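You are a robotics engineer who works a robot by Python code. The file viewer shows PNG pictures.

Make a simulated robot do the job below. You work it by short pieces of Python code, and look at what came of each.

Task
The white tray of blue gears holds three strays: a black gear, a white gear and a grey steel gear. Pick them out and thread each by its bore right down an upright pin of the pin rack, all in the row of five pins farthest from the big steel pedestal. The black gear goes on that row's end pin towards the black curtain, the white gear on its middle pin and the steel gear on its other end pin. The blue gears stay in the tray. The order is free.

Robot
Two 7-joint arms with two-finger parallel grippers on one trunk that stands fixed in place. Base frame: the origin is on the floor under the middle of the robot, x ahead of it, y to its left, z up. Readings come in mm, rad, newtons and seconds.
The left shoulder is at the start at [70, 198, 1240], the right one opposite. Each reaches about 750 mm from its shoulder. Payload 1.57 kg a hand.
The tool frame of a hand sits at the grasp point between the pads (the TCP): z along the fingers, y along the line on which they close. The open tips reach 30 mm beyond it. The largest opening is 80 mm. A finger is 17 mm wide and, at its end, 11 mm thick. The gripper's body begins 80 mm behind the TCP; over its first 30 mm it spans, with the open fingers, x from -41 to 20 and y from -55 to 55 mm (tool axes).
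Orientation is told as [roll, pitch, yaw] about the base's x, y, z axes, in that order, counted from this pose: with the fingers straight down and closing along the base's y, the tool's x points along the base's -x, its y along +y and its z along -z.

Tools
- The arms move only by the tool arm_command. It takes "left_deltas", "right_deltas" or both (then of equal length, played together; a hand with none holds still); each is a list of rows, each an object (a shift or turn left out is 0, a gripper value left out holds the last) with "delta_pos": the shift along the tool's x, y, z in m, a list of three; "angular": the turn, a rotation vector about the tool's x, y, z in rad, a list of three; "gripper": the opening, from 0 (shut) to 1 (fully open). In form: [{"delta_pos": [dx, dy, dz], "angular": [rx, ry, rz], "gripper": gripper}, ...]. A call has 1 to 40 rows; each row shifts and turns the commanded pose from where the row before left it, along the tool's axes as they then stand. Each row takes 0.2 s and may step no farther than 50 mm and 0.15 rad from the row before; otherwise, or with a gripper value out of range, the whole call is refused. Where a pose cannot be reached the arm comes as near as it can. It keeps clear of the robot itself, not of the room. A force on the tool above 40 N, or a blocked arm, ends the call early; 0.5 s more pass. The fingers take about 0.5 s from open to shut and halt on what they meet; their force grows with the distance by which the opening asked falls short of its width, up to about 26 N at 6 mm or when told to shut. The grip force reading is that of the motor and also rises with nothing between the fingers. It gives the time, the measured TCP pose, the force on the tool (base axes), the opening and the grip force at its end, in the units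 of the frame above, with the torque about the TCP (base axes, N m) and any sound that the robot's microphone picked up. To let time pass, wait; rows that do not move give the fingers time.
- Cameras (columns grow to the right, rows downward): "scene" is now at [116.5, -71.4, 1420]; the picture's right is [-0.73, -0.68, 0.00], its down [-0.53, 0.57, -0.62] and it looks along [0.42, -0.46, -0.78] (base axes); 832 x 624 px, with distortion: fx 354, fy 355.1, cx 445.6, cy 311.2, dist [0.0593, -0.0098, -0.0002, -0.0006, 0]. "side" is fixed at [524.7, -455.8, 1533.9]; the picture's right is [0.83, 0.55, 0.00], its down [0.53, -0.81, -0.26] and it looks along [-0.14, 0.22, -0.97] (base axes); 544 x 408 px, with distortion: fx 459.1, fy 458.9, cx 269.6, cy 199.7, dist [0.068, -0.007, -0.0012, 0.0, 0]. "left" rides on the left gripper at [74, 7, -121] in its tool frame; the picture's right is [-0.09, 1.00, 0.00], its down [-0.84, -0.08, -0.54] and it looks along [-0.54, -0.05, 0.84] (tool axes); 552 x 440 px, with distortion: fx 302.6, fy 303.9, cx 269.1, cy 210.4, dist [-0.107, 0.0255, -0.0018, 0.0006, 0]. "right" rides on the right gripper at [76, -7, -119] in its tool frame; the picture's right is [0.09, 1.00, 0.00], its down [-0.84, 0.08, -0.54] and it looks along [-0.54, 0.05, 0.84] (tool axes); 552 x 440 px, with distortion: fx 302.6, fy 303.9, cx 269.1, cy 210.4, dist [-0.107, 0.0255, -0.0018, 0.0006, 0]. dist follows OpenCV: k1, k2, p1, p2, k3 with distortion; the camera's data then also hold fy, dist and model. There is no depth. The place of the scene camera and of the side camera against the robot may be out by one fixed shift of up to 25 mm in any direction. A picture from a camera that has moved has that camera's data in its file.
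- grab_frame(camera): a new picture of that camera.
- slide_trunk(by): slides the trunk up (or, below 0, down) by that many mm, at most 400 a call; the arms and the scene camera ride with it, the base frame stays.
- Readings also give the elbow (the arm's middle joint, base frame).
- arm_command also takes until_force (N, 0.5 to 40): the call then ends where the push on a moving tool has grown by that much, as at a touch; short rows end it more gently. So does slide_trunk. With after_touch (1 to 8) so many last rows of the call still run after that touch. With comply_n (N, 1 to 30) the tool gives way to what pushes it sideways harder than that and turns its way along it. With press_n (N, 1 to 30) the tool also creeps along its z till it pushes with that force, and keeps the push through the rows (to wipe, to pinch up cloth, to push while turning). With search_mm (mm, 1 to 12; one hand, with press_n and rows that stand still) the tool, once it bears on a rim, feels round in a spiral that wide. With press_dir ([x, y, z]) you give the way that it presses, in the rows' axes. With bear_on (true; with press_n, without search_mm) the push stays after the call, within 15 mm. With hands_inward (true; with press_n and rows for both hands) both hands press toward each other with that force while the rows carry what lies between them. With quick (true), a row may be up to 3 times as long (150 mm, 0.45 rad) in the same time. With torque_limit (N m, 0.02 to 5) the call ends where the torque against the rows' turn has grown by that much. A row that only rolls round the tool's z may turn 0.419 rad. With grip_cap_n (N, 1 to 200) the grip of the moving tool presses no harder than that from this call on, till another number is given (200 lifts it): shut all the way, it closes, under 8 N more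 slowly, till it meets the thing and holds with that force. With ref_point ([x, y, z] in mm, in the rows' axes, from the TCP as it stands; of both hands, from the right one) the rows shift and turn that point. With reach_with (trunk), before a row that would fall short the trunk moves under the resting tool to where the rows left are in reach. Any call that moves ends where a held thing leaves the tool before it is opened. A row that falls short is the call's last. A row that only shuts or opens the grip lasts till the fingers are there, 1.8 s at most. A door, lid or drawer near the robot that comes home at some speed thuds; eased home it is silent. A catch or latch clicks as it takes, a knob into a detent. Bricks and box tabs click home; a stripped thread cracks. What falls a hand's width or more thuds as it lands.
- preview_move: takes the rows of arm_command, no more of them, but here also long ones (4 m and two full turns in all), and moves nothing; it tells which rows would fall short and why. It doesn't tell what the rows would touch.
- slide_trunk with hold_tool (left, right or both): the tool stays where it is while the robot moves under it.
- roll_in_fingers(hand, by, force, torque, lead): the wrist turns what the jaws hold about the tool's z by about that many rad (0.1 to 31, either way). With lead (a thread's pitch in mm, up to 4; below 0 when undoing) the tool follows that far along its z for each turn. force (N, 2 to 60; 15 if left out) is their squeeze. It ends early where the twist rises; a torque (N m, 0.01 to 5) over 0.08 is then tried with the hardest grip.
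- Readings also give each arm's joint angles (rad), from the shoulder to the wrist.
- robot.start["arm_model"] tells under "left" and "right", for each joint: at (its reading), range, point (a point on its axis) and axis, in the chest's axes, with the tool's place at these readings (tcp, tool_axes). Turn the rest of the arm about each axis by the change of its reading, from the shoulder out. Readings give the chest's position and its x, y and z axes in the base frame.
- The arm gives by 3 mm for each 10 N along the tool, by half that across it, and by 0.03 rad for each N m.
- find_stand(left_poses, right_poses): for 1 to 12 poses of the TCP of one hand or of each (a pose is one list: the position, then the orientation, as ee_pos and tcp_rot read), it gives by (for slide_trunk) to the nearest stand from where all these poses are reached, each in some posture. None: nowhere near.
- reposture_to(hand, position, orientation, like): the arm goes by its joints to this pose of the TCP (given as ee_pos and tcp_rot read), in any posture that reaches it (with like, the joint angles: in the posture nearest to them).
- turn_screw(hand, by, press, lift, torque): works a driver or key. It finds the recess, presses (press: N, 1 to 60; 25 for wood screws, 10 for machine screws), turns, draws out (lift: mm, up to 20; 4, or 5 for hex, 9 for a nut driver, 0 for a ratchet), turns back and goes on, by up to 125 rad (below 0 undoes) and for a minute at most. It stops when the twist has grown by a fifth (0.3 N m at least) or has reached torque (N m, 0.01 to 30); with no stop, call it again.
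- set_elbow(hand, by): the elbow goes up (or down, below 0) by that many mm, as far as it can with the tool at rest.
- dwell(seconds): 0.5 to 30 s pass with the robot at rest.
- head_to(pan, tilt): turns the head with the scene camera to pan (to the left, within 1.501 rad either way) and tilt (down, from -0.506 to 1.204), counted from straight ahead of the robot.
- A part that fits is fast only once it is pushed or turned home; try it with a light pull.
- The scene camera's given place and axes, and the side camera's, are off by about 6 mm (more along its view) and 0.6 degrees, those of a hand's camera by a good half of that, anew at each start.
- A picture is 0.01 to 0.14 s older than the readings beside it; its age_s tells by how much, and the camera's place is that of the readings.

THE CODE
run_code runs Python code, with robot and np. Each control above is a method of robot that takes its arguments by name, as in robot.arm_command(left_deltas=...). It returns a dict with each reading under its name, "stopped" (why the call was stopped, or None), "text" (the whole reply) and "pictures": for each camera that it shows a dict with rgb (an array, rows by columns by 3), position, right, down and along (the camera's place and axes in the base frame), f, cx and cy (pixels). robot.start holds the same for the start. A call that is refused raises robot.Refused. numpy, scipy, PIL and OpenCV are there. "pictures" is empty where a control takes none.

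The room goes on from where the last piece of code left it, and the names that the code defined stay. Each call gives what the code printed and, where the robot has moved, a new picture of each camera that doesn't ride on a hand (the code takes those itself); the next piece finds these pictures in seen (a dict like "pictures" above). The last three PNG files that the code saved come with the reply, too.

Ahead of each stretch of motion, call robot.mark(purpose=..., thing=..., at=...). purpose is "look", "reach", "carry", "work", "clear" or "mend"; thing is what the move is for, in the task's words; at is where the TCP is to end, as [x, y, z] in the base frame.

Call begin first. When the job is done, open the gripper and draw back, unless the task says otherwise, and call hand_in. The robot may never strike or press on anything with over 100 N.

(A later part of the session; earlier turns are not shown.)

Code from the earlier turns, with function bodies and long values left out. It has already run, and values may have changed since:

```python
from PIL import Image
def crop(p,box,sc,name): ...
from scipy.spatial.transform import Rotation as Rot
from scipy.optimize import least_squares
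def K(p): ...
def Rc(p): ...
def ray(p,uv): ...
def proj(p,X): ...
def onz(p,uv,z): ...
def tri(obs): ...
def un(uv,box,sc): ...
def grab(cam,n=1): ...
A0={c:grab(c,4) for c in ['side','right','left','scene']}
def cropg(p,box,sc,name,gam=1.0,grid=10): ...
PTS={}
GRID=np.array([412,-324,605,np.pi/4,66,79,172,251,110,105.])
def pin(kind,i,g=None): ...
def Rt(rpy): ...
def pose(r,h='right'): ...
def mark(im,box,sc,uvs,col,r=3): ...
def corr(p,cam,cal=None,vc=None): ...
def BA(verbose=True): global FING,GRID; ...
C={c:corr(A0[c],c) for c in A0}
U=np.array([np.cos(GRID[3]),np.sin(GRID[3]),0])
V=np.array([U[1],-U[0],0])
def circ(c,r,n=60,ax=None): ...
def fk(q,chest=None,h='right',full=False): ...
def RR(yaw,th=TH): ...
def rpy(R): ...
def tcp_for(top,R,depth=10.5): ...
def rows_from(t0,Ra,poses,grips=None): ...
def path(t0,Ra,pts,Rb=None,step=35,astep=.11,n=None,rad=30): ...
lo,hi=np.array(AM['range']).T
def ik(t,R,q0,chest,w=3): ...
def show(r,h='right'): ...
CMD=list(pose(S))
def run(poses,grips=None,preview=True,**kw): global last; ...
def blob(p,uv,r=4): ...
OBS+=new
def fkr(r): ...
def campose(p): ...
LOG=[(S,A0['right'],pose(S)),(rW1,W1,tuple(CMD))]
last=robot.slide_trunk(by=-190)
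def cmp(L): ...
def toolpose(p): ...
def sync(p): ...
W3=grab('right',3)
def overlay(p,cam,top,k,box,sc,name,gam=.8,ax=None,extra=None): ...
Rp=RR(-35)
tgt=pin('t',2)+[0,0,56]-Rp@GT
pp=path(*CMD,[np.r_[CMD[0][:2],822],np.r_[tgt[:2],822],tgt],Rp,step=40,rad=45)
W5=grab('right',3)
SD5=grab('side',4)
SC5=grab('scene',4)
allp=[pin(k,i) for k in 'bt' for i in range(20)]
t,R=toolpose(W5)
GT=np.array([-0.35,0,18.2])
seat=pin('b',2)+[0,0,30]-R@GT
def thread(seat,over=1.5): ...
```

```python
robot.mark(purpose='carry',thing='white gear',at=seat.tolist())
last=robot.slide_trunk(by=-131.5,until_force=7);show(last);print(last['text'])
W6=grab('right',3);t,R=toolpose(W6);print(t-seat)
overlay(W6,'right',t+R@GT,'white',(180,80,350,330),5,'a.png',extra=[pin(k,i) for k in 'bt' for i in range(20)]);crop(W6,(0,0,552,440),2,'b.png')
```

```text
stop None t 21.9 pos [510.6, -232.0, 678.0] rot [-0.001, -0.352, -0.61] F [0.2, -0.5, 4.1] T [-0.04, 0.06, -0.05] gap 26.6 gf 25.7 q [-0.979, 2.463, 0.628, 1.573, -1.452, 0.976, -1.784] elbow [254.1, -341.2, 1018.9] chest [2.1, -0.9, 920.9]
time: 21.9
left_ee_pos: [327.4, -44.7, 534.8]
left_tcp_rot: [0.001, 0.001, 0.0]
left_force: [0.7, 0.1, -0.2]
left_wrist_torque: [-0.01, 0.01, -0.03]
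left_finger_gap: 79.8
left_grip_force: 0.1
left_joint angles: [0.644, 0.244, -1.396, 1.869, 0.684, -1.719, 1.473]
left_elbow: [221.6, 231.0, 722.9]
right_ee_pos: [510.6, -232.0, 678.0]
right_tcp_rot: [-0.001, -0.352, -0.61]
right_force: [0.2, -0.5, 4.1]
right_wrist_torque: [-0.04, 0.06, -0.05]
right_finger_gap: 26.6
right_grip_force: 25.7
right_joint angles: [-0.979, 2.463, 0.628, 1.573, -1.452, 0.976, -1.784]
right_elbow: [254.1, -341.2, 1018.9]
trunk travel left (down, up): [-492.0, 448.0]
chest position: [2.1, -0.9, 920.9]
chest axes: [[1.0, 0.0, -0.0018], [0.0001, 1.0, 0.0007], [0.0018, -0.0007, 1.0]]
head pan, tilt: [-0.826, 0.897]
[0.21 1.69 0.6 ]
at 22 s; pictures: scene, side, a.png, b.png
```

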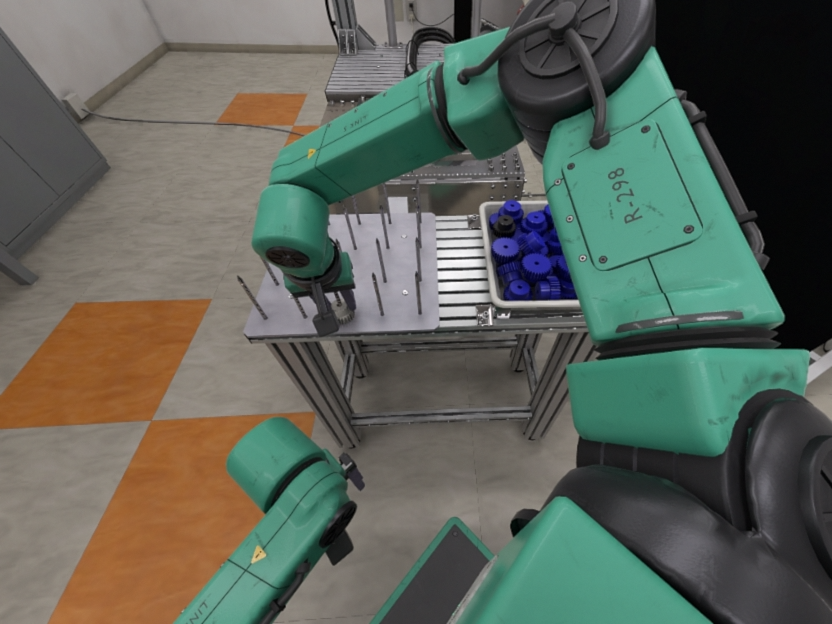

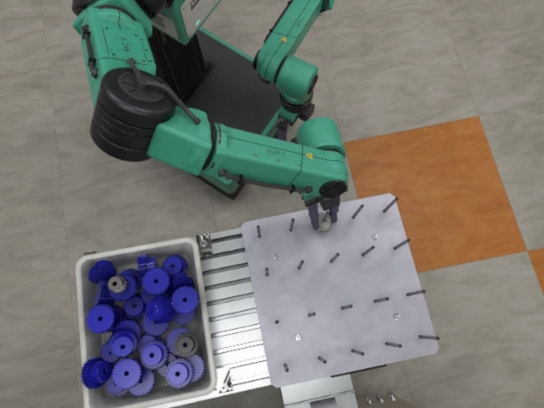

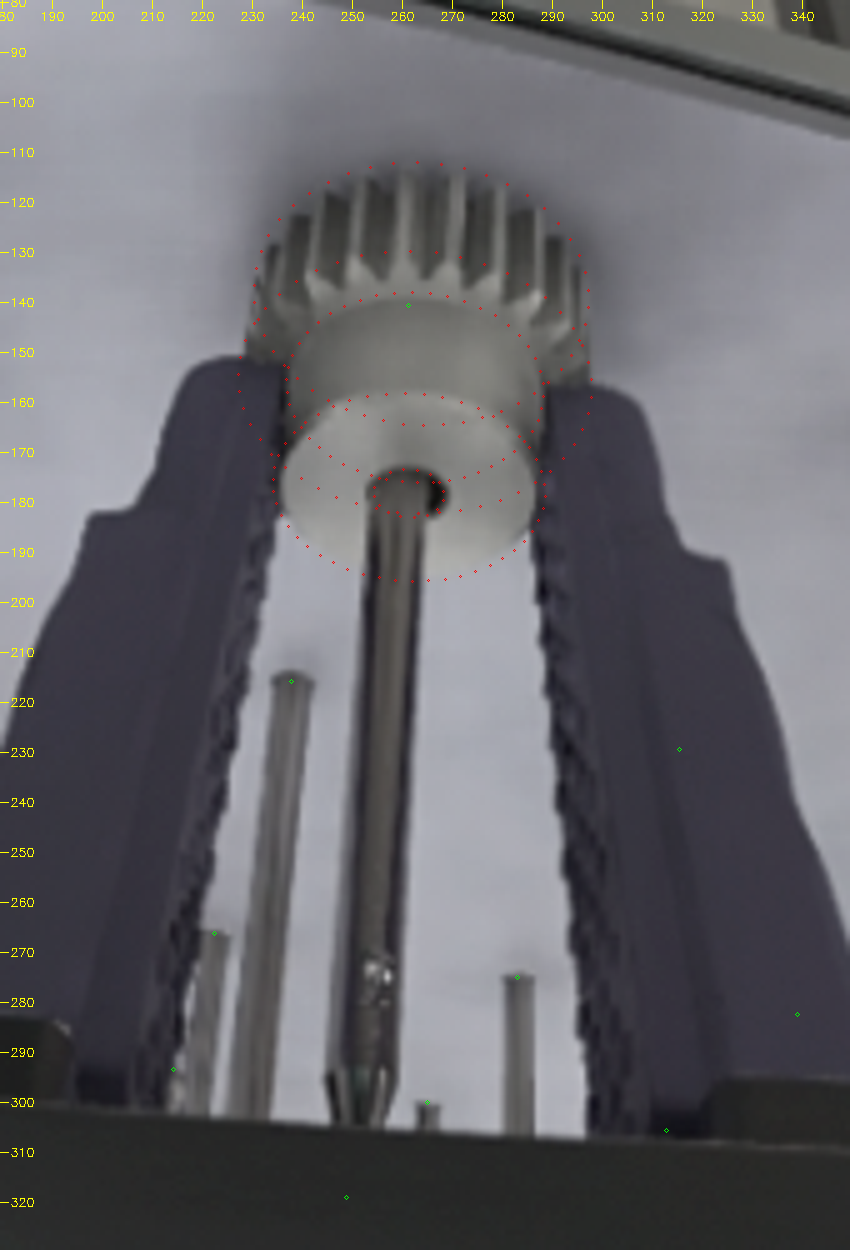

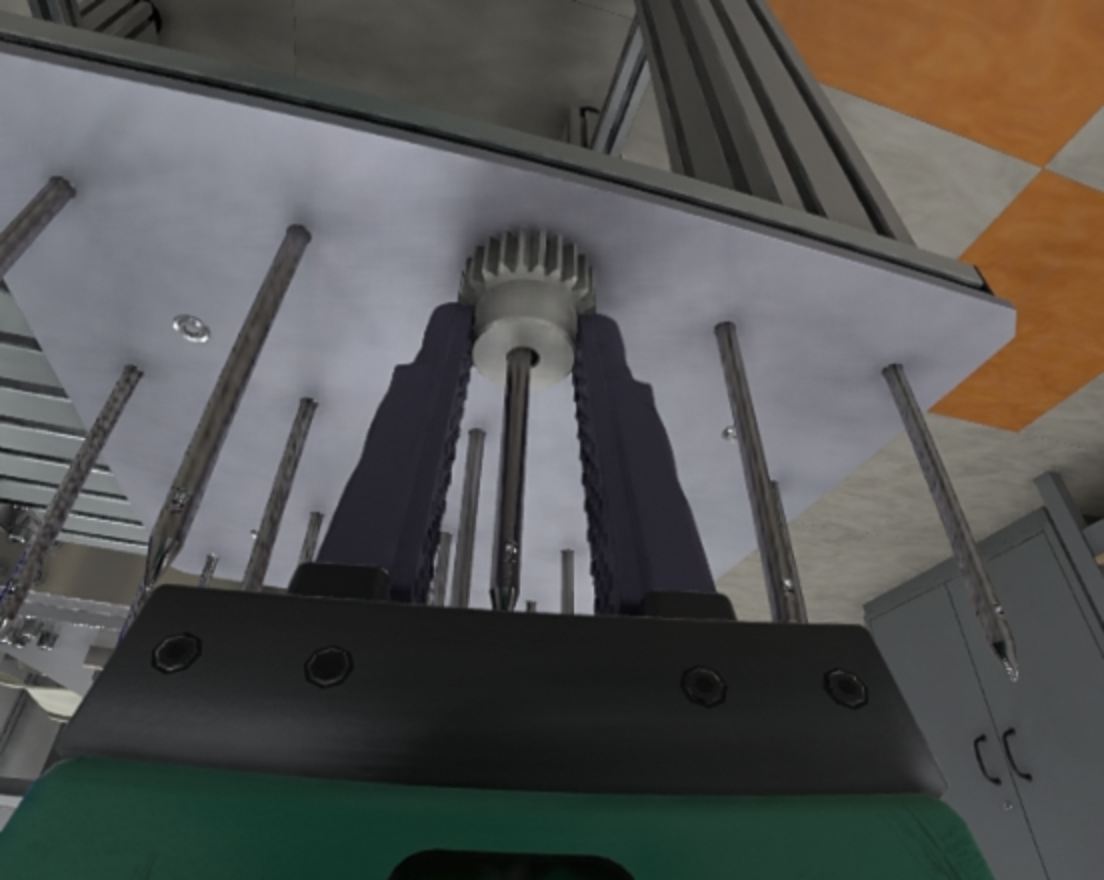

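```python
sync(W6)
robot.mark(purpose='clear',thing='white gear',at=(CMD[0]+[0,0,125]).tolist())
run([tuple(CMD)],[44/80],preview=False)
last=robot.slide_trunk(by=125);show(last)
W7=grab('right',3);sync(W7);crop(W7,(0,0,552,440),2,'a.png')
SD7=grab('side',4)
for k in('steel','black'):
    e=proj(corr(SD7,'side'),PTS[k])[0];print(k,e,blob(SD7,e,3))
ch=np.array(last['chest position']);q0=np.array(last['right_joint angles'])
for k,yaw,h in(('black',-50,70),('steel',-58,55)):
  Rb=RR(yaw);gb=tcp_for(PTS[k],Rb,9.8)
  for seed in([.6,1.3,-1,1.3,-1.9,1,-2.5],[.5,1.0,-1,1.3,-2.2,1.2,-2.5],[.3,1.2,-.5,1.3,-2,1.2,-2.5]):
    q1,e=ik(gb+[0,0,h],Rb,np.array(seed),ch)
    tr=[fk(q0+(q1-q0)*s,ch) for s in np.linspace(0,1,9)]
    print(k,q1,round(e,2),'elbow',fk(q1,ch,full=True)[2][3]);print(np.array([t+R[:,2]*30 for t,R in tr]).T.round())
```

```text
stop None t 22.9 pos [510.8, -231.7, 678.0] rot [-0.001, -0.35, -0.608] F [0.0, -0.2, -0.5] T [0.04, 0.03, -0.01] gap 43.5 gf 0.0 q [-0.979, 2.461, 0.628, 1.573, -1.45, 0.977, -1.785] elbow [254.1, -341.2, 1018.9] chest [2.1, -1.0, 920.5]
  err [0.06 0.07 0.16] [-0.07 -0.01  0.14]
stop None t 25.0 pos [511.0, -232.5, 801.1] rot [-0.001, -0.35, -0.608] F [-0.4, -0.5, 0.1] T [-0.01, 0.0, 0.0] gap 43.5 gf 0.2 q [-0.983, 2.463, 0.627, 1.571, -1.452, 0.974, -1.784] elbow [252.4, -343.3, 1139.2] chest [3.0, -1.6, 1046.8]
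steel [114.46 283.15] [114.25 283.25]
black [184.58 344.45] [184.52 344.5 ]
black [ 0.7   1.54 -0.89  1.22 -1.73  1.1  -2.53] 0.01 elbow [ 104.16 -447.44 1036.01]
[[ 519.  535.  522.  491.  454.  425.  410.  412.  430.]
 [-238. -348. -445. -523. -577. -606. -612. -599. -573.]
 [ 776.  826.  865.  883.  878.  853.  817.  779.  749.]]
black [ 0.64  1.53 -0.82  1.22 -1.74  1.1  -2.53] 0.05 elbow [ 104.06 -447.42 1035.34]
[[ 519.  535.  523.  494.  459.  430.  413.  414.  430.]
 [-238. -345. -441. -517. -571. -602. -610. -598. -573.]
 [ 776.  825.  862.  880.  876.  853.  818.  781.  749.]]
black [ 0.29  1.51 -0.44  1.22 -1.77  1.12 -2.54] 0.05 elbow [ 102.88 -447.24 1029.72]
[[ 519.  536.  530.  510.  482.  455.  435.  426.  430.]
 [-238. -331. -415. -486. -540. -576. -593. -591. -573.]
 [ 776.  817.  849.  866.  865.  849.  820.  785.  749.]]
steel [ 0.82  2.18 -1.37  1.84 -1.54  0.8  -2.34] 0.07 elbow [ -13.43 -418.89 1133.68]
[[ 519.  518.  499.  464.  418.  368.  323.  289.  269.]
 [-238. -327. -409. -480. -535. -570. -585. -579. -553.]
 [ 776.  811.  844.  869.  878.  869.  844.  807.  764.]]
steel [ 0.9   2.17 -1.4   1.84 -1.58  0.84 -2.34] 0.09 elbow [ -18.72 -420.01 1125.03]
[[ 519.  519.  499.  462.  413.  363.  318.  286.  269.]
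 [-238. -330. -415. -488. -543. -578. -590. -582. -553.]
 [ 776.  814.  851.  877.  886.  876.  849.  809.  764.]]
steel [-0.62  0.67  1.14  1.9  -2.35  1.68 -2.71] 0.11 elbow [ -23.68 -374.02  894.49]
[[ 519.  517.  508.  490.  463.  426.  381.  327.  269.]
 [-238. -288. -340. -391. -441. -486. -522. -546. -553.]
 [ 776.  801.  820.  834.  840.  836.  822.  798.  764.]]
at 25 s; pictures: scene, side, a.png
```

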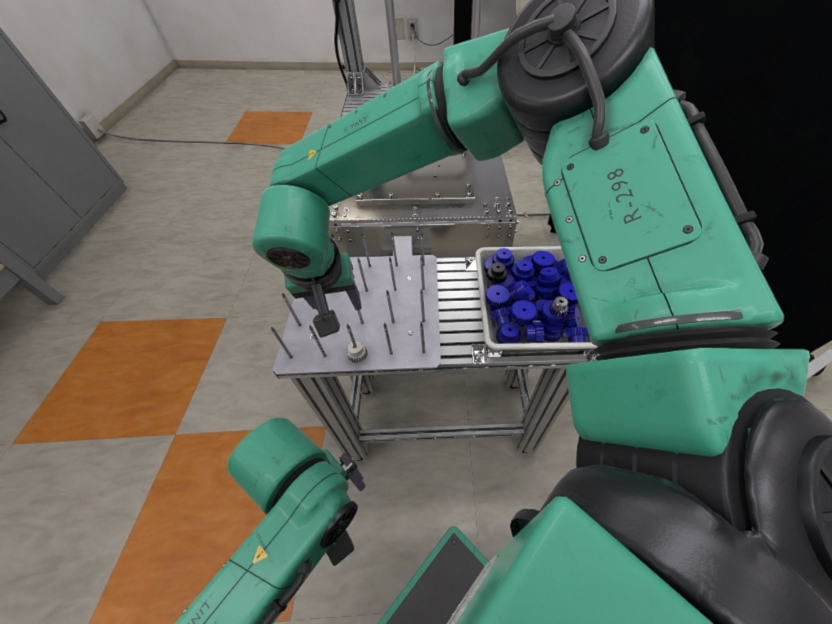

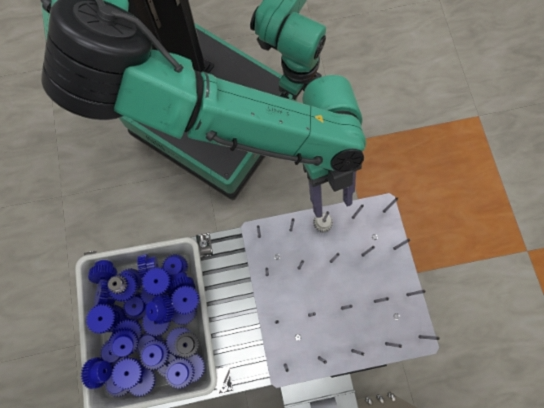

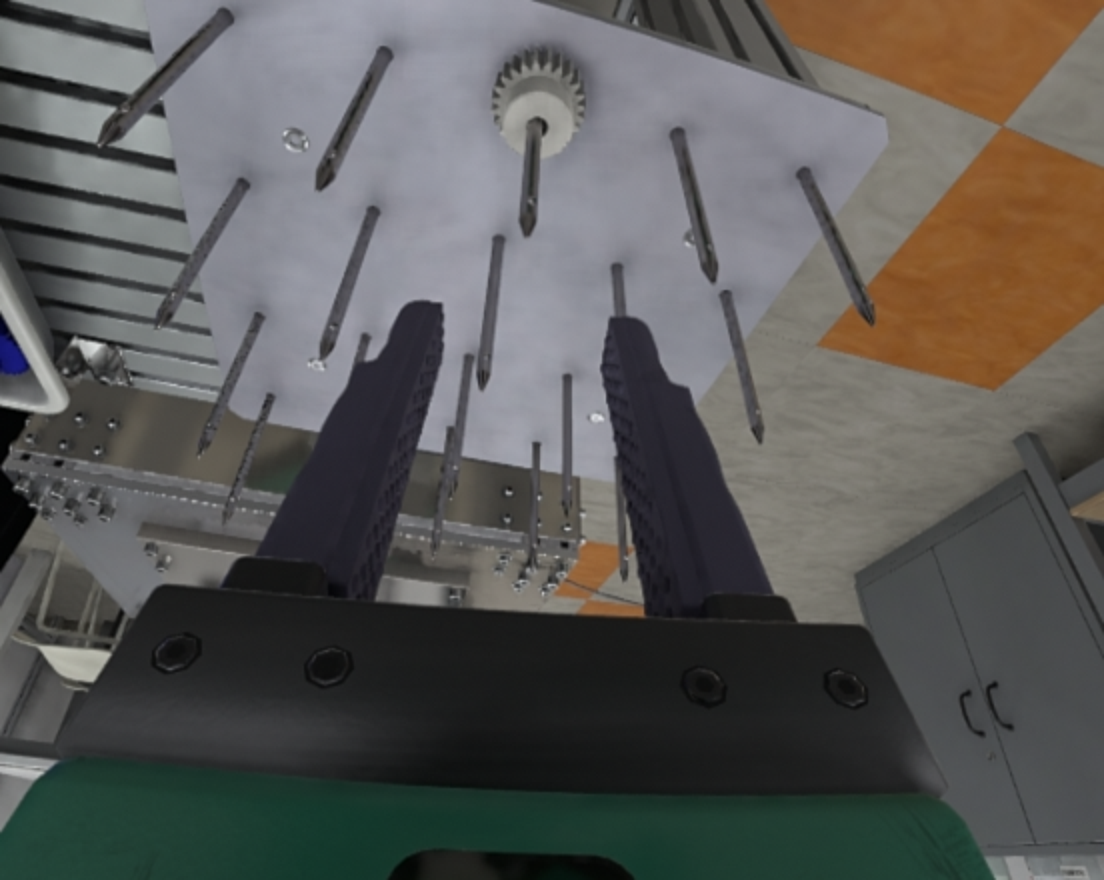

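```python
def ike(t,R,q0,chest,ez):
    def f(q):
        a,b,p=fk(q,chest,full=True);return np.r_[a-t,300*Rot.from_matrix(b@R.T).as_rotvec(),p[3][2]-ez]
    s=least_squares(f,q0,bounds=(lo,hi));return s.x,np.linalg.norm(s.fun)
Rb=RR(-50);gb=tcp_for(PTS['black'],Rb,9.8)
for ez in (1010,990,970,950,930):
    q1,e=ike(gb+[0,0,70],Rb,np.array([.6,1.1,-.5,1.3,-2,1.2,-2.5]),ch,ez)
    tr=[fk(q0+(q1-q0)*s,ch) for s in np.linspace(0,1,9)]
    print(ez,q1,round(e,2),'elbow',fk(q1,ch,full=True)[2][3]);print(np.array([t+R[:,2]*30 for t,R in tr]).T.round())
print([onz(C['scene'],uv,0) for uv in[(545,250),(600,305),(665,358)]])
```

```text
1010 [ 0.02  1.42 -0.05  1.23 -1.89  1.2  -2.56] 0.0 elbow [  99.81 -445.42 1010.  ]
[[ 519.  537.  536.  521.  497.  471.  449.  435.  430.]
 [-238. -321. -398. -465. -519. -558. -580. -585. -573.]
 [ 776.  813.  842.  859.  860.  847.  821.  787.  749.]]
990 [-0.01  1.33  0.1   1.24 -2.01  1.28 -2.59] 0.0 elbow [  98.61 -441.69  990.  ]
[[ 519.  538.  538.  522.  498.  472.  449.  434.  430.]
 [-238. -321. -398. -467. -522. -561. -583. -587. -573.]
 [ 776.  816.  847.  864.  866.  852.  825.  789.  749.]]
970 [ 0.01  1.23  0.2   1.25 -2.13  1.35 -2.63] 0.0 elbow [  99.34 -435.99  970.  ]
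[[ 519.  540.  539.  523.  497.  469.  446.  432.  430.]
 [-238. -322. -402. -472. -529. -569. -590. -591. -573.]
 [ 776.  820.  853.  872.  874.  859.  829.  791.  749.]]
950 [ 0.04  1.13  0.29  1.27 -2.25  1.42 -2.67] 0.0 elbow [ 102.18 -428.15  950.  ]
[[ 519.  541.  540.  522.  495.  466.  442.  429.  430.]
 [-238. -325. -407. -480. -538. -578. -597. -596. -573.]
 [ 776.  824.  861.  882.  883.  866.  834.  793.  749.]]
930 [ 0.09  1.03  0.38  1.29 -2.39  1.5  -2.73] 0.0 elbow [ 107.49 -417.78  930.  ]
[[ 519.  543.  542.  522.  492.  461.  437.  426.  430.]
 [-238. -328. -413. -489. -548. -589. -607. -601. -573.]
 [ 776.  829.  869.  892.  894.  874.  839.  795.  749.]]
[array([  788.04, -1666.79,     0.  ]), array([  346.23, -1497.19,     0.  ]), array([  -19.83, -1405.52,     0.  ])]
at 25 s; pictures: none, as the robot has not moved
```

```python
robot.mark(purpose='reach',thing='black gear',at=gb.tolist())
last=robot.reposture_to(hand='right',position=(gb+[0,0,65]).tolist(),orientation=rpy(Rb).tolist(),like=[0.05,1.28,0.1,1.245,-2.07,1.31,-2.61]);show(last)
CMD[:]=gb+[0,0,65],Rb
B1=grab('right',3);LOG.append((last,B1,tuple(CMD)));cmp(LOG[-1:])
crop(B1,(0,0,552,440),2,'a.png')
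overlay(B1,'right',PTS['black'],'black',(160,50,350,200),6,'b.png',.55)
q=corr(B1,'right')
for k,r in [('black',7),('b2',6),('b4',7),('b3',8)]:
    e=proj(q,PTS[k])[0];b=blob(B1,e,r); print(k,b,e)
```

```text
stop None t 27.4 pos [425.0, -565.3, 770.8] rot [-0.003, -0.351, -0.869] F [-0.4, -0.1, 0.0] T [0.0, -0.01, 0.0] gap 43.5 gf 0.1 q [-0.028, 1.34, 0.094, 1.251, -2.0, 1.26, -2.573] elbow [98.0, -442.3, 991.9] chest [1.2, -1.2, 1046.0]
cmd [ 423.35 -565.11  772.11] read [ 1.65 -0.19 -1.31] fk [-2.66  2.28  0.62] cam [-0.43  0.65 -0.07] | deg [-0.19  0.05  0.15] [-0.25  0.03  0.11] [-0.17  0.06  0.06]
black [267.15 108.02] [265.68 108.06]
b2 [242.15 156.74] [241.15 156.71]
b4 [181.51 113.36] [180.12 113.53]
numpy/_core/fromnumeric.py:3860: RuntimeWarning: Mean of empty slice.
  return _methods._mean(a, axis=axis, dtype=dtype,
numpy/_core/_methods.py:144: RuntimeWarning: invalid value encountered in scalar divide
  ret = ret.dtype.type(ret / rcount)
Traceback (most recent call last):
  File "code24", line 10, in <module>
    e=proj(q,PTS[k])[0];b=blob(B1,e,r); print(k,b,e)
                          ~~~~^^^^^^^^
  File "code12", line 7, in blob
    w=np.clip((bg-g[m])/(bg-g[m].min()+1e-6)-.25,0,.5)
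                            ~~~~~~~~^^
ValueError: zero-size array to reduction operation minimum which has no identity
at 27 s; pictures: scene, side, a.png, b.png
```

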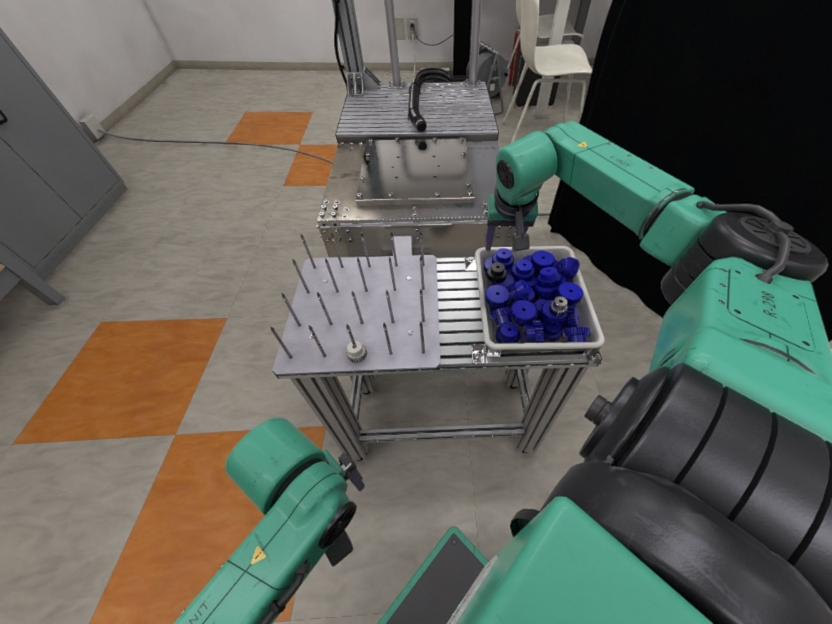

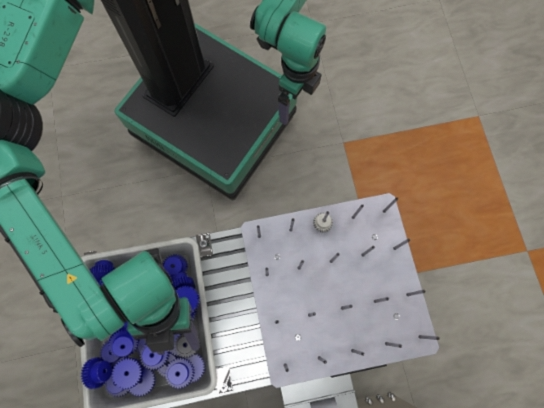

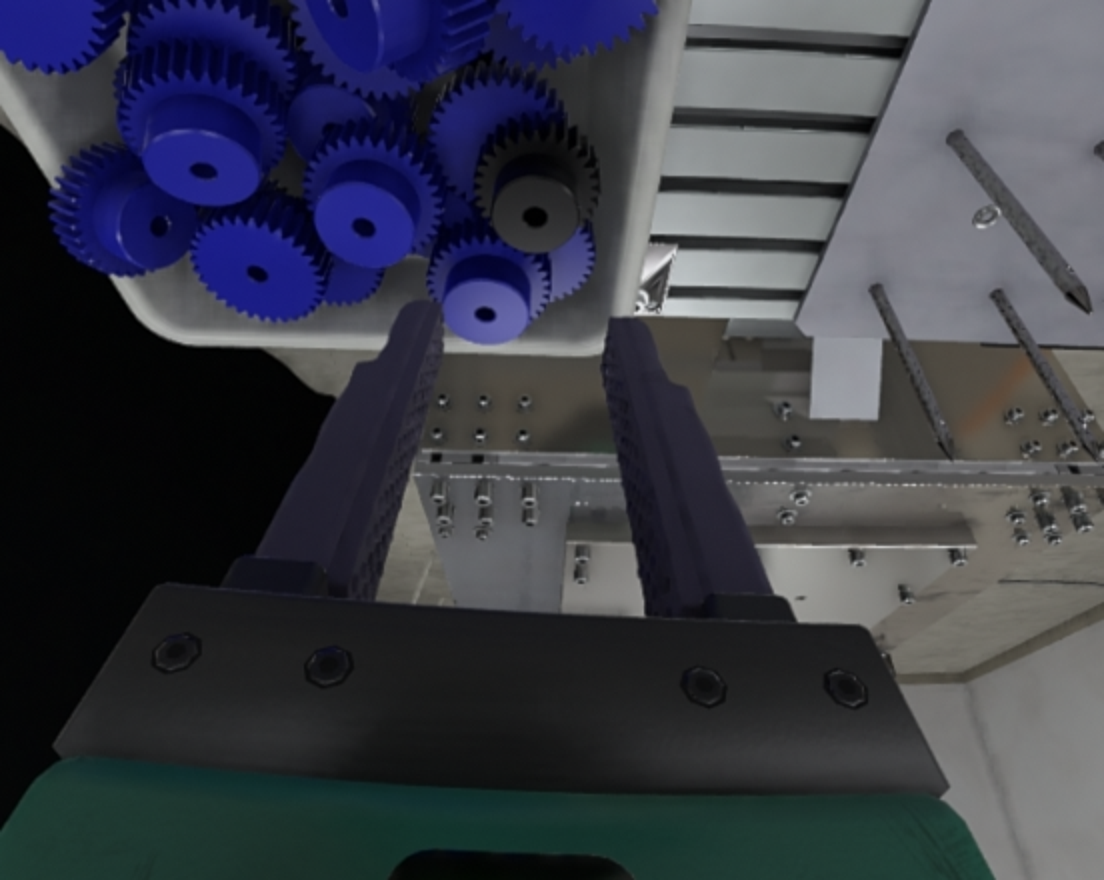

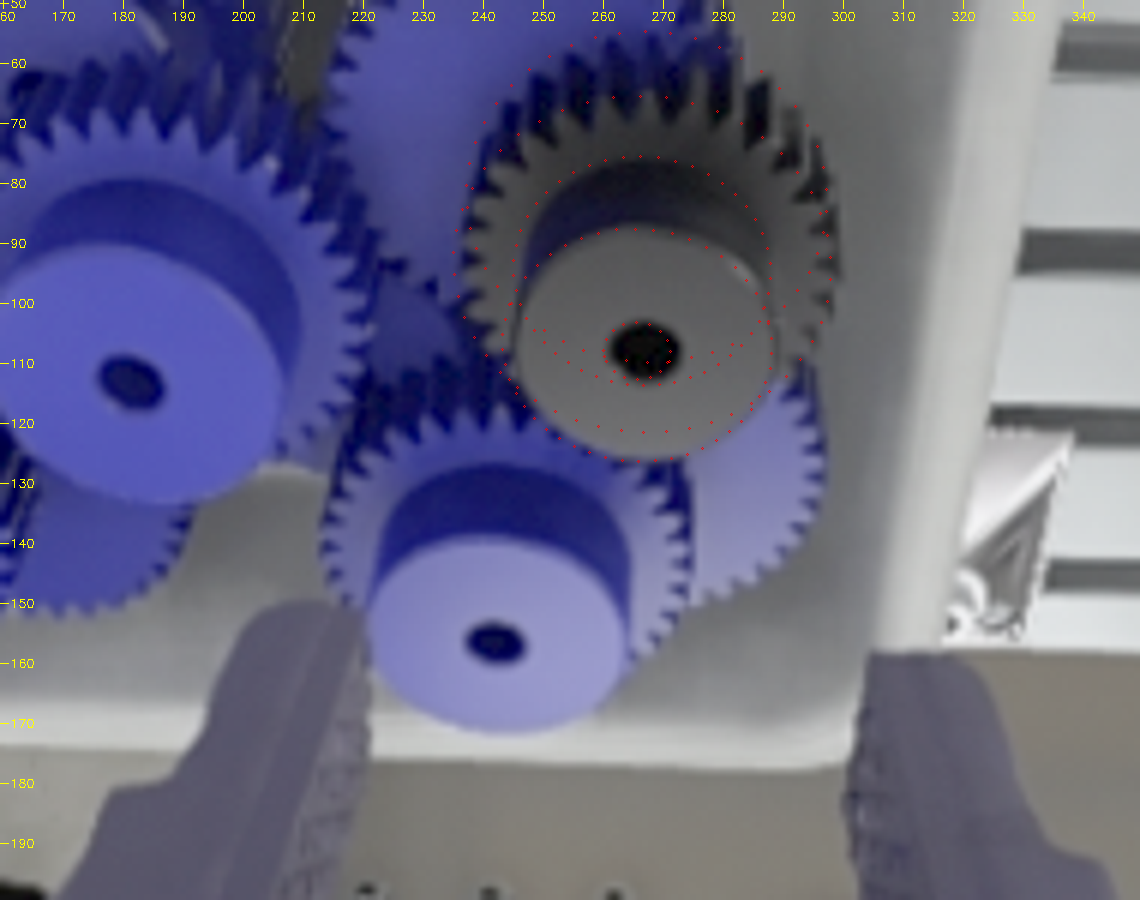

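```python
for k,r in [('black',8),('b2',7),('b4',8)]:
    OBS.append(('right',B1,k,blob(B1,proj(q,PTS[k])[0],r),.3))
for k,uv in {('b',10):(955,138),('t',10):(1090,313),('b',15):(877,289),('b',16):(998,295)}.items(): OBS.append(('right',B1,k,un(uv,(0,0),2),.9))
BA(False);print(PTS['black'],GRID)
q=corr(B1,'right');qs=corr(A0['side'],'side')
for z in (665,675,685): print(z,'rim inner u',[(onz(q,uv,z)-PTS['black'])@U for uv in[(313,100),(305,155)]],'far rim v',(onz(q,(260,173),z)-PTS['black'])@V,(onz(qs,un((700,1033),(65,225),6),z)-PTS['black'])@V)
sync(B1);CMD[1]=toolpose(B1)[1];gb=tcp_for(PTS['black'],Rb,10)
robot.mark(purpose='reach',thing='black gear',at=gb.tolist())
run(path(*CMD,[gb+[0,0,25],gb],Rb,step=18))
B2=grab('right',3);LOG.append((last,B2,tuple(CMD)));cmp(LOG[-1:])
q=corr(B2,'right')
for k,r in [('black',11),('b2',9)]:
    e=proj(q,PTS[k])[0];b=blob(B2,e,r);print(k,e,b);OBS.append(('right',B2,k,b,.3))
BA(False)
t,R=toolpose(B2);GT=R.T@(PTS['black']-t);print('gear in tool',GT,'lowest corner below top',PTS['black'][2]-(t+R@[8,0,30])[2])
overlay(B2,'right',PTS['black'],'black',(160,90,370,240),6,'a.png',.55);
```

```text
[ 429.18 -571.56  688.42] [ 423.89 -329.16  630.04    0.78   65.13   78.21  170.32  249.36  103.16  101.95]
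665 rim inner u [np.float64(32.9824365128731), np.float64(31.63370430602008)] far rim v 86.35589027052082 84.92568063820272
675 rim inner u [np.float64(31.719455724891997), np.float64(30.43870273250303)] far rim v 76.02382500354938 83.93644182028525
685 rim inner u [np.float64(30.45647493691086), np.float64(29.243701158985946)] far rim v 65.69175973657798 82.94720300236766
stop None t 29.6 pos [423.8, -566.4, 707.4] rot [0.005, -0.349, -0.873] F [-0.5, -0.6, -0.1] T [0.0, -0.01, -0.03] gap 43.5 gf 0.1 q [0.075, 1.206, -0.042, 1.138, -2.089, 1.141, -2.613] elbow [106.2, -432.9, 957.5] chest [1.3, -1.2, 1046.0]
  err [ 0.05 -1.31  0.79] [ 0.18 -0.2   0.08]
cmd [ 423.75 -565.09  706.61] read [ 0.05 -1.31  0.79] fk [-0.82  0.62  1.89] cam [ 1.75 -0.16  0.77] | deg [ 0.18 -0.2   0.08] [ 0.09 -0.4   0.08] [ 0.18 -0.27  0.05]
black [258.82 176.17] [262.   177.37]
b2 [230.22 223.49] [233.07 224.15]
gear in tool [-0.55  0.3  19.81] lowest corner below top 12.50375357848327
at 30 s; pictures: scene, side, a.png
```

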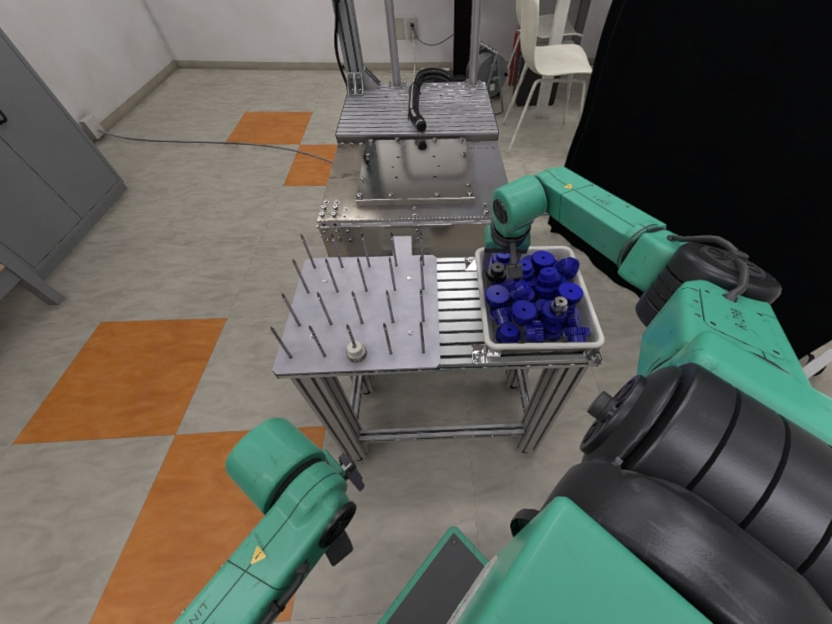

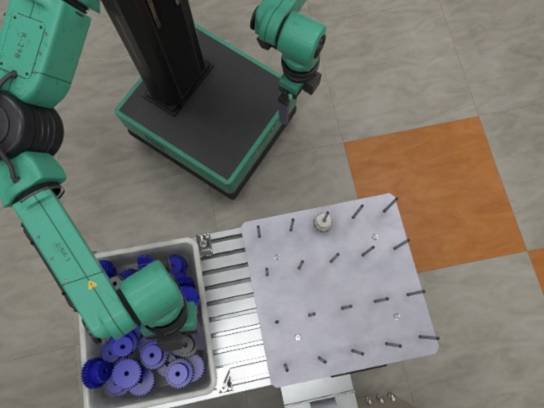

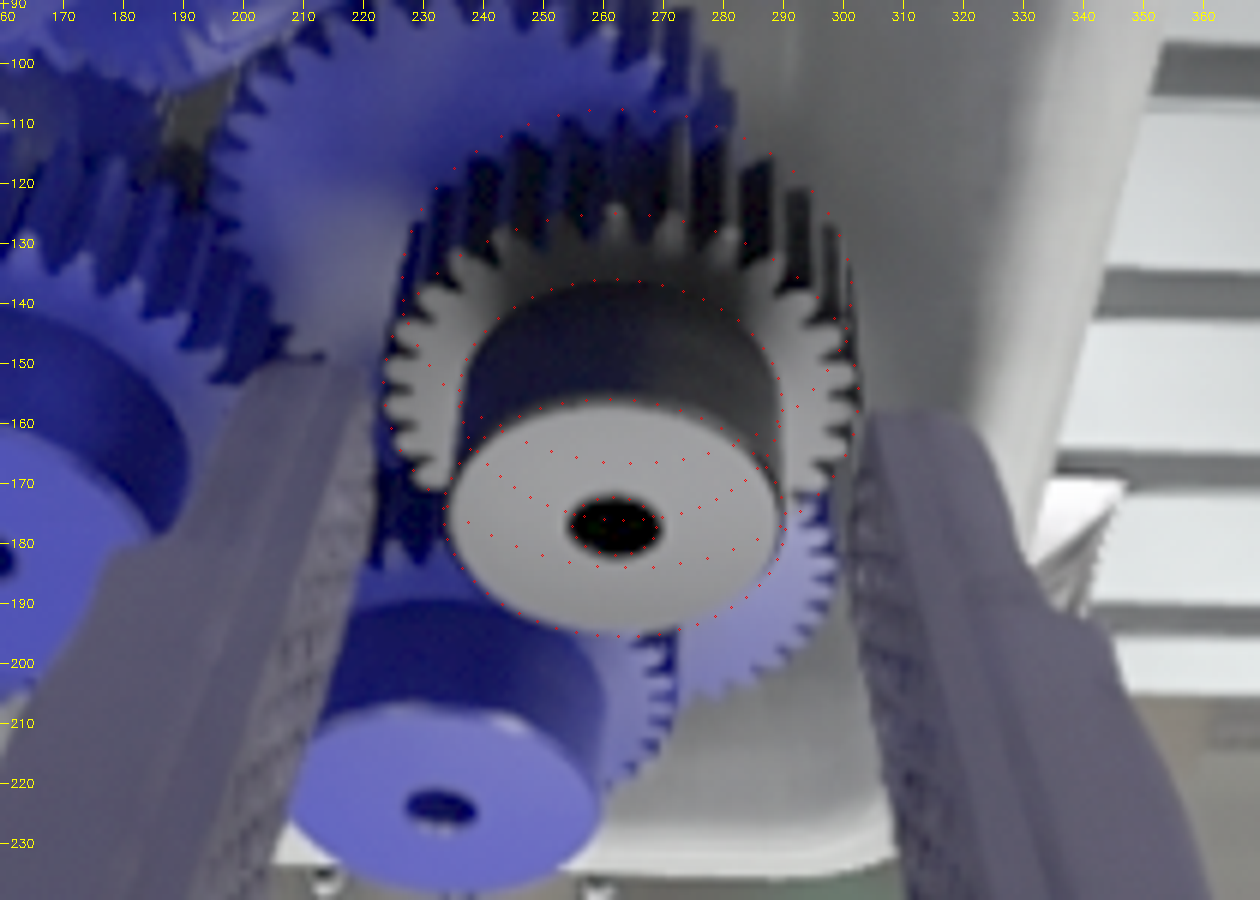

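```python
sync(B2)
run([tuple(CMD)],[0],preview=False)
B3=grab('right',2);e=proj(corr(B3,'right'),toolpose(B3)[0]+toolpose(B3)[1]@GT)[0];b=blob(B3,e,11);print(e,b)
assert 26<last['right_finger_gap']<31 and np.linalg.norm(e-b)<4
GT[1]=0
Rp=RR(-40);tgt=pin('t',0)+[0,0,58]-Rp@GT
robot.mark(purpose='carry',thing='black gear',at=(pin('b',0)+[0,0,30]-Rp@GT).tolist())
pp=path(*CMD,[np.r_[CMD[0][:2],822],np.r_[tgt[:2],822],tgt],Rp,step=40,rad=45)
run(pp)
B5=grab('right',3);LOG.append((last,B5,tuple(CMD)));cmp(LOG[-1:])
SDB=grab('side',4)
t,R=toolpose(B5);allp=[pin(k,i) for k in 'bt' for i in range(20)]
overlay(B5,'right',t+R@GT,'black',(150,0,552,300),3.5,'a.png',extra=allp)
overlay(B5,'right',t+R@GT,'black',(200,20,340,210),6,'b.png',.6,extra=allp)
overlay(SDB,'side',t+R@GT,'black',(210,180,310,260),10,'c.png',.6,extra=allp);
```

```text
stop None t 30.4 pos [424.9, -566.0, 708.4] rot [0.006, -0.347, -0.872] F [-0.2, 0.5, 1.2] T [-0.07, -0.03, -0.01] gap 28.9 gf 25.8 q [0.077, 1.206, -0.044, 1.138, -2.087, 1.145, -2.613] elbow [109.5, -430.5, 958.9] chest [1.2, -1.1, 1046.1]
  err [ 0.36 -0.18  1.18] [ 0.3  -0.17  0.16]
[261.9  177.29] [261.51 176.  ]
stop stopped in row 6 (right hand): the held thing left the tool; the commanded pose is now the measured one t 31.9 pos [420.4, -533.5, 816.5] rot [0.003, -0.342, -0.81] F [0.3, 0.4, -0.8] T [0.03, -0.03, 0.02] gap 0.0 gf 18.9 q [-0.284, 1.388, 0.412, 1.419, -1.953, 1.374, -2.546] elbow [86.8, -448.3, 1005.8] chest [1.5, -1.7, 1043.5]
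  err [   2.   -209.24    6.63] [ 0.4   0.18 -6.35]
cmd [ 420.4 -533.5  816.5] read [0. 0. 0.] fk [-1.46  1.41 -0.18] cam [ 0.86  0.17 -0.53] | deg [0. 0. 0.] [-0.12 -0.18  0.03] [ 0.03 -0.14 -0.13]
at 32 s; pictures: scene, side, a.png, b.png, c.png
```

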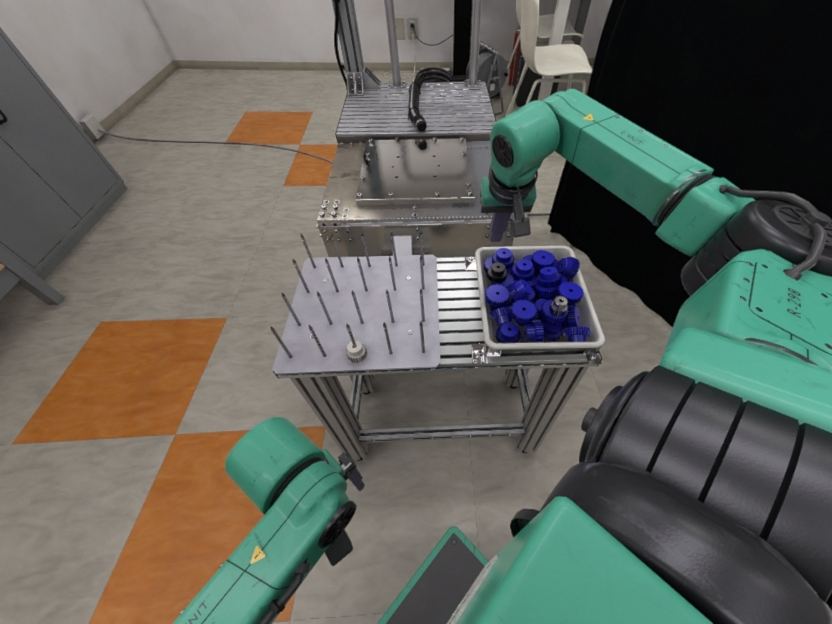

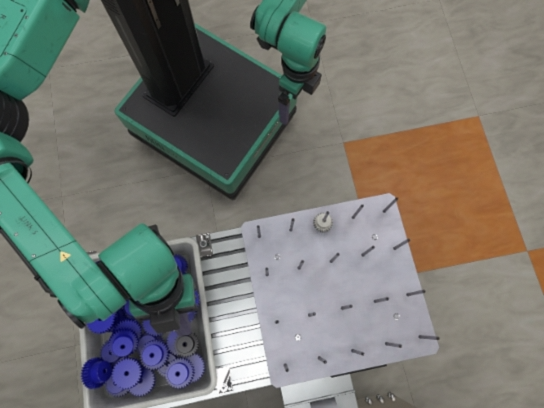

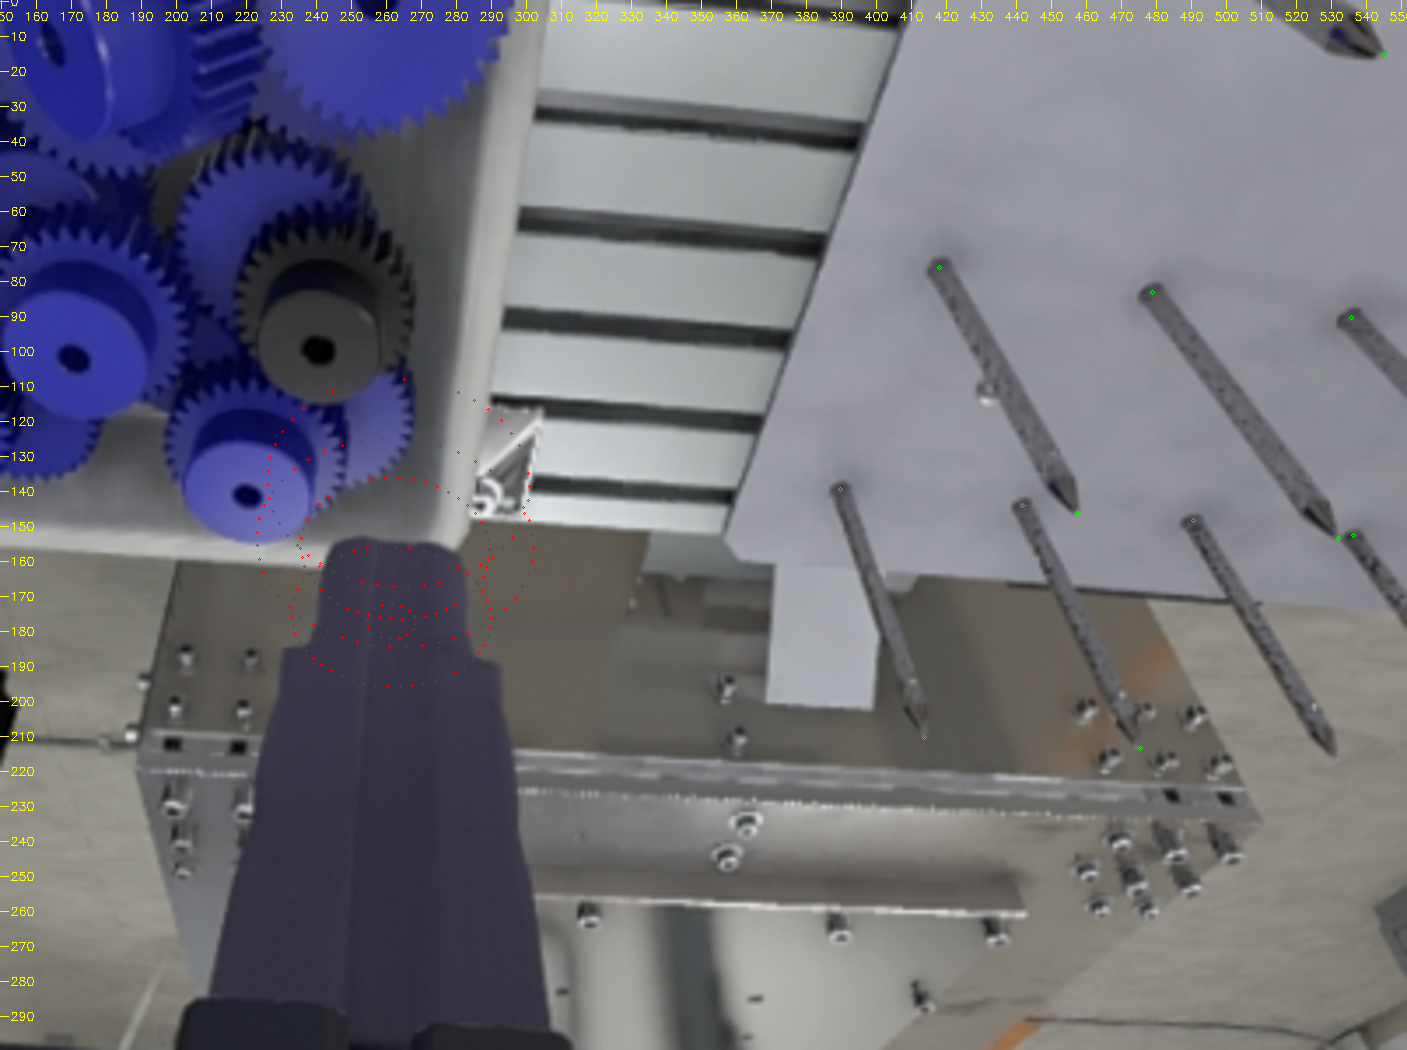

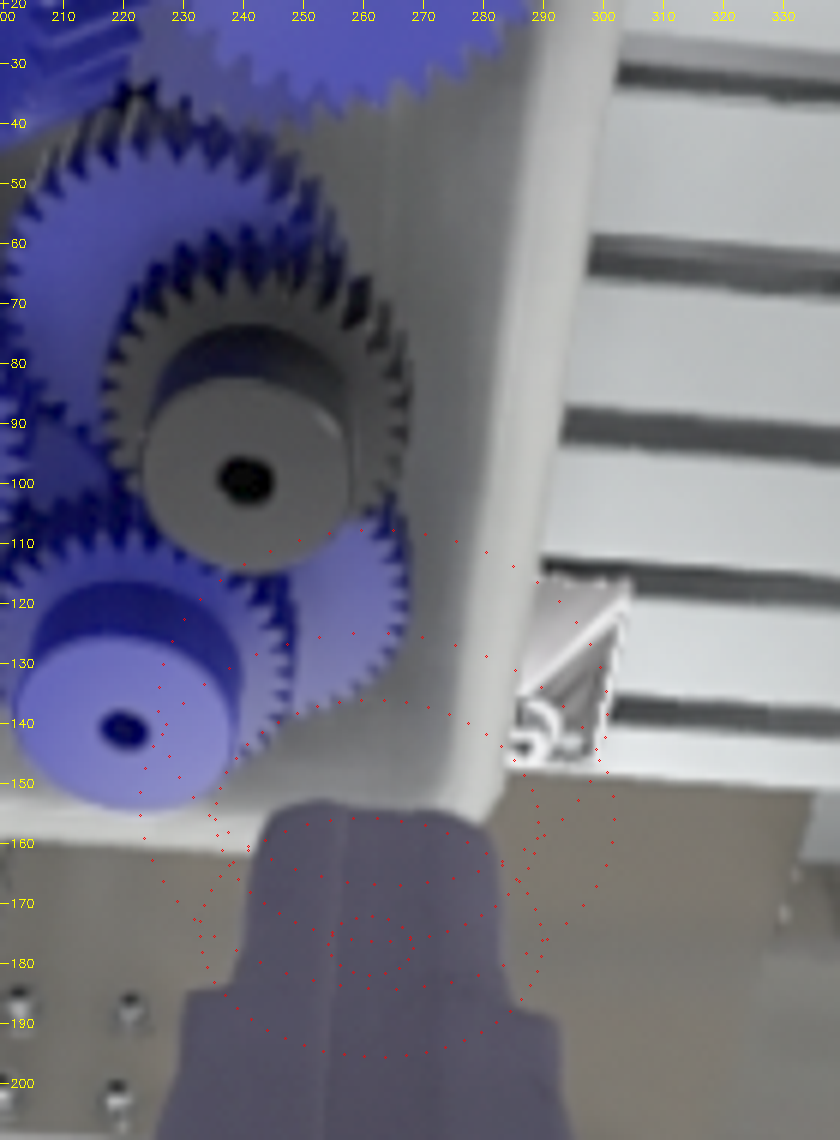

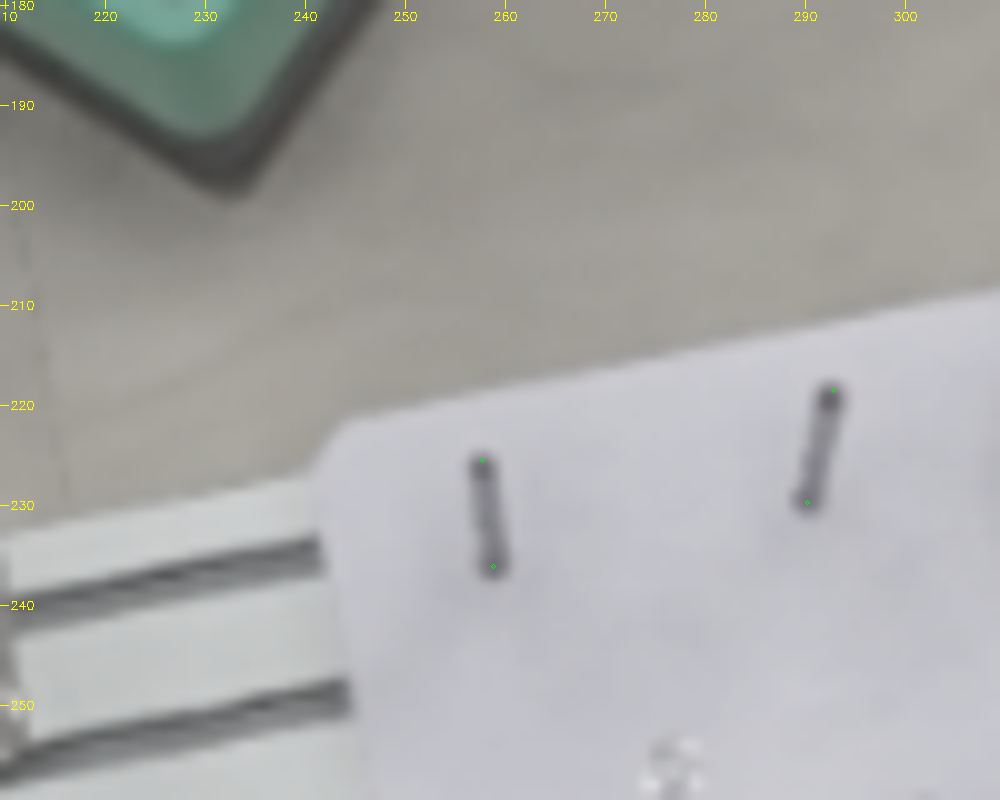

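```python
print(last['text'])
SCB=grab('scene',4)
qs=corr(SDB,'side');q=corr(B5,'right')
for k in('black','b2','b4'):
    a0=blob(SD7,proj(qs,PTS[k])[0],3);a=blob(SDB,a0,3);e=proj(q,PTS[k])[0];b=blob(B5,e,7)
    print(k,a0,a,e,b,tri([(qs,a),(q,b)]),PTS[k])
t,R=toolpose(B3)
overlay(B3,'right',t+R@GT,'black',(160,90,370,240),6,'a.png',.55)
Image.fromarray(np.hstack([cropg(p,(130,315,220,405),8,None,.7) for p in(SD7,SDB)])).save('b.png')
Image.fromarray(np.hstack([cropg(p,(470,240,560,350),8,None,.7) for p in(SC5,SCB)])).save('c.png')
```

```text
time: 31.9
left_ee_pos: [327.7, -44.0, 658.3]
left_tcp_rot: [0.003, 0.003, 0.0]
left_force: [-0.6, -0.5, 0.3]
left_wrist_torque: [-0.03, -0.03, -0.01]
left_finger_gap: 79.8
left_grip_force: 0.1
left_joint angles: [0.642, 0.246, -1.395, 1.871, 0.684, -1.721, 1.471]
left_elbow: [222.8, 230.4, 846.8]
right_ee_pos: [420.4, -533.5, 816.5]
right_tcp_rot: [0.003, -0.342, -0.81]
right_force: [0.3, 0.4, -0.8]
right_wrist_torque: [0.03, -0.03, 0.02]
right_finger_gap: 0.0
right_grip_force: 18.9
right_joint angles: [-0.284, 1.388, 0.412, 1.419, -1.953, 1.374, -2.546]
right_elbow: [86.8, -448.3, 1005.8]
right joints allow a turn about the tool's z of: [5.934, -0.349]
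trunk travel left (down, up): [-619.0, 321.0]
chest position: [1.5, -1.7, 1043.5]
chest axes: [[1.0, 0.0, -0.0018], [0.0, 1.0, 0.0016], [0.0018, -0.0016, 1.0]]
head pan, tilt: [-0.826, 0.897]
stopped in row 6 (right hand): the held thing left the tool; the commanded pose is now the measured one
black [184.52 344.5 ] [184.24 344.  ] [240.01 100.81] [240.6   99.64] (array([ 428.86, -570.64,  688.56]), [np.float64(0.56), np.float64(0.56)]) [ 429.51 -571.17  688.8 ]
b2 [177.15 373.5 ] [177.16 373.49] [219.48 141.67] [220.26 141.26] (array([ 447.33, -616.58,  687.77]), [np.float64(0.31), np.float64(0.31)]) [ 447.13 -616.89  688.25]
b4 [151.3  354.87] [151.36 354.86] [169.35 102.36] [170.74 102.08] (array([ 391.41, -616.67,  687.54]), [np.float64(0.59), np.float64(0.59)]) [ 391.08 -616.94  688.1 ]
at 32 s; pictures: a.png, b.png, c.png
```

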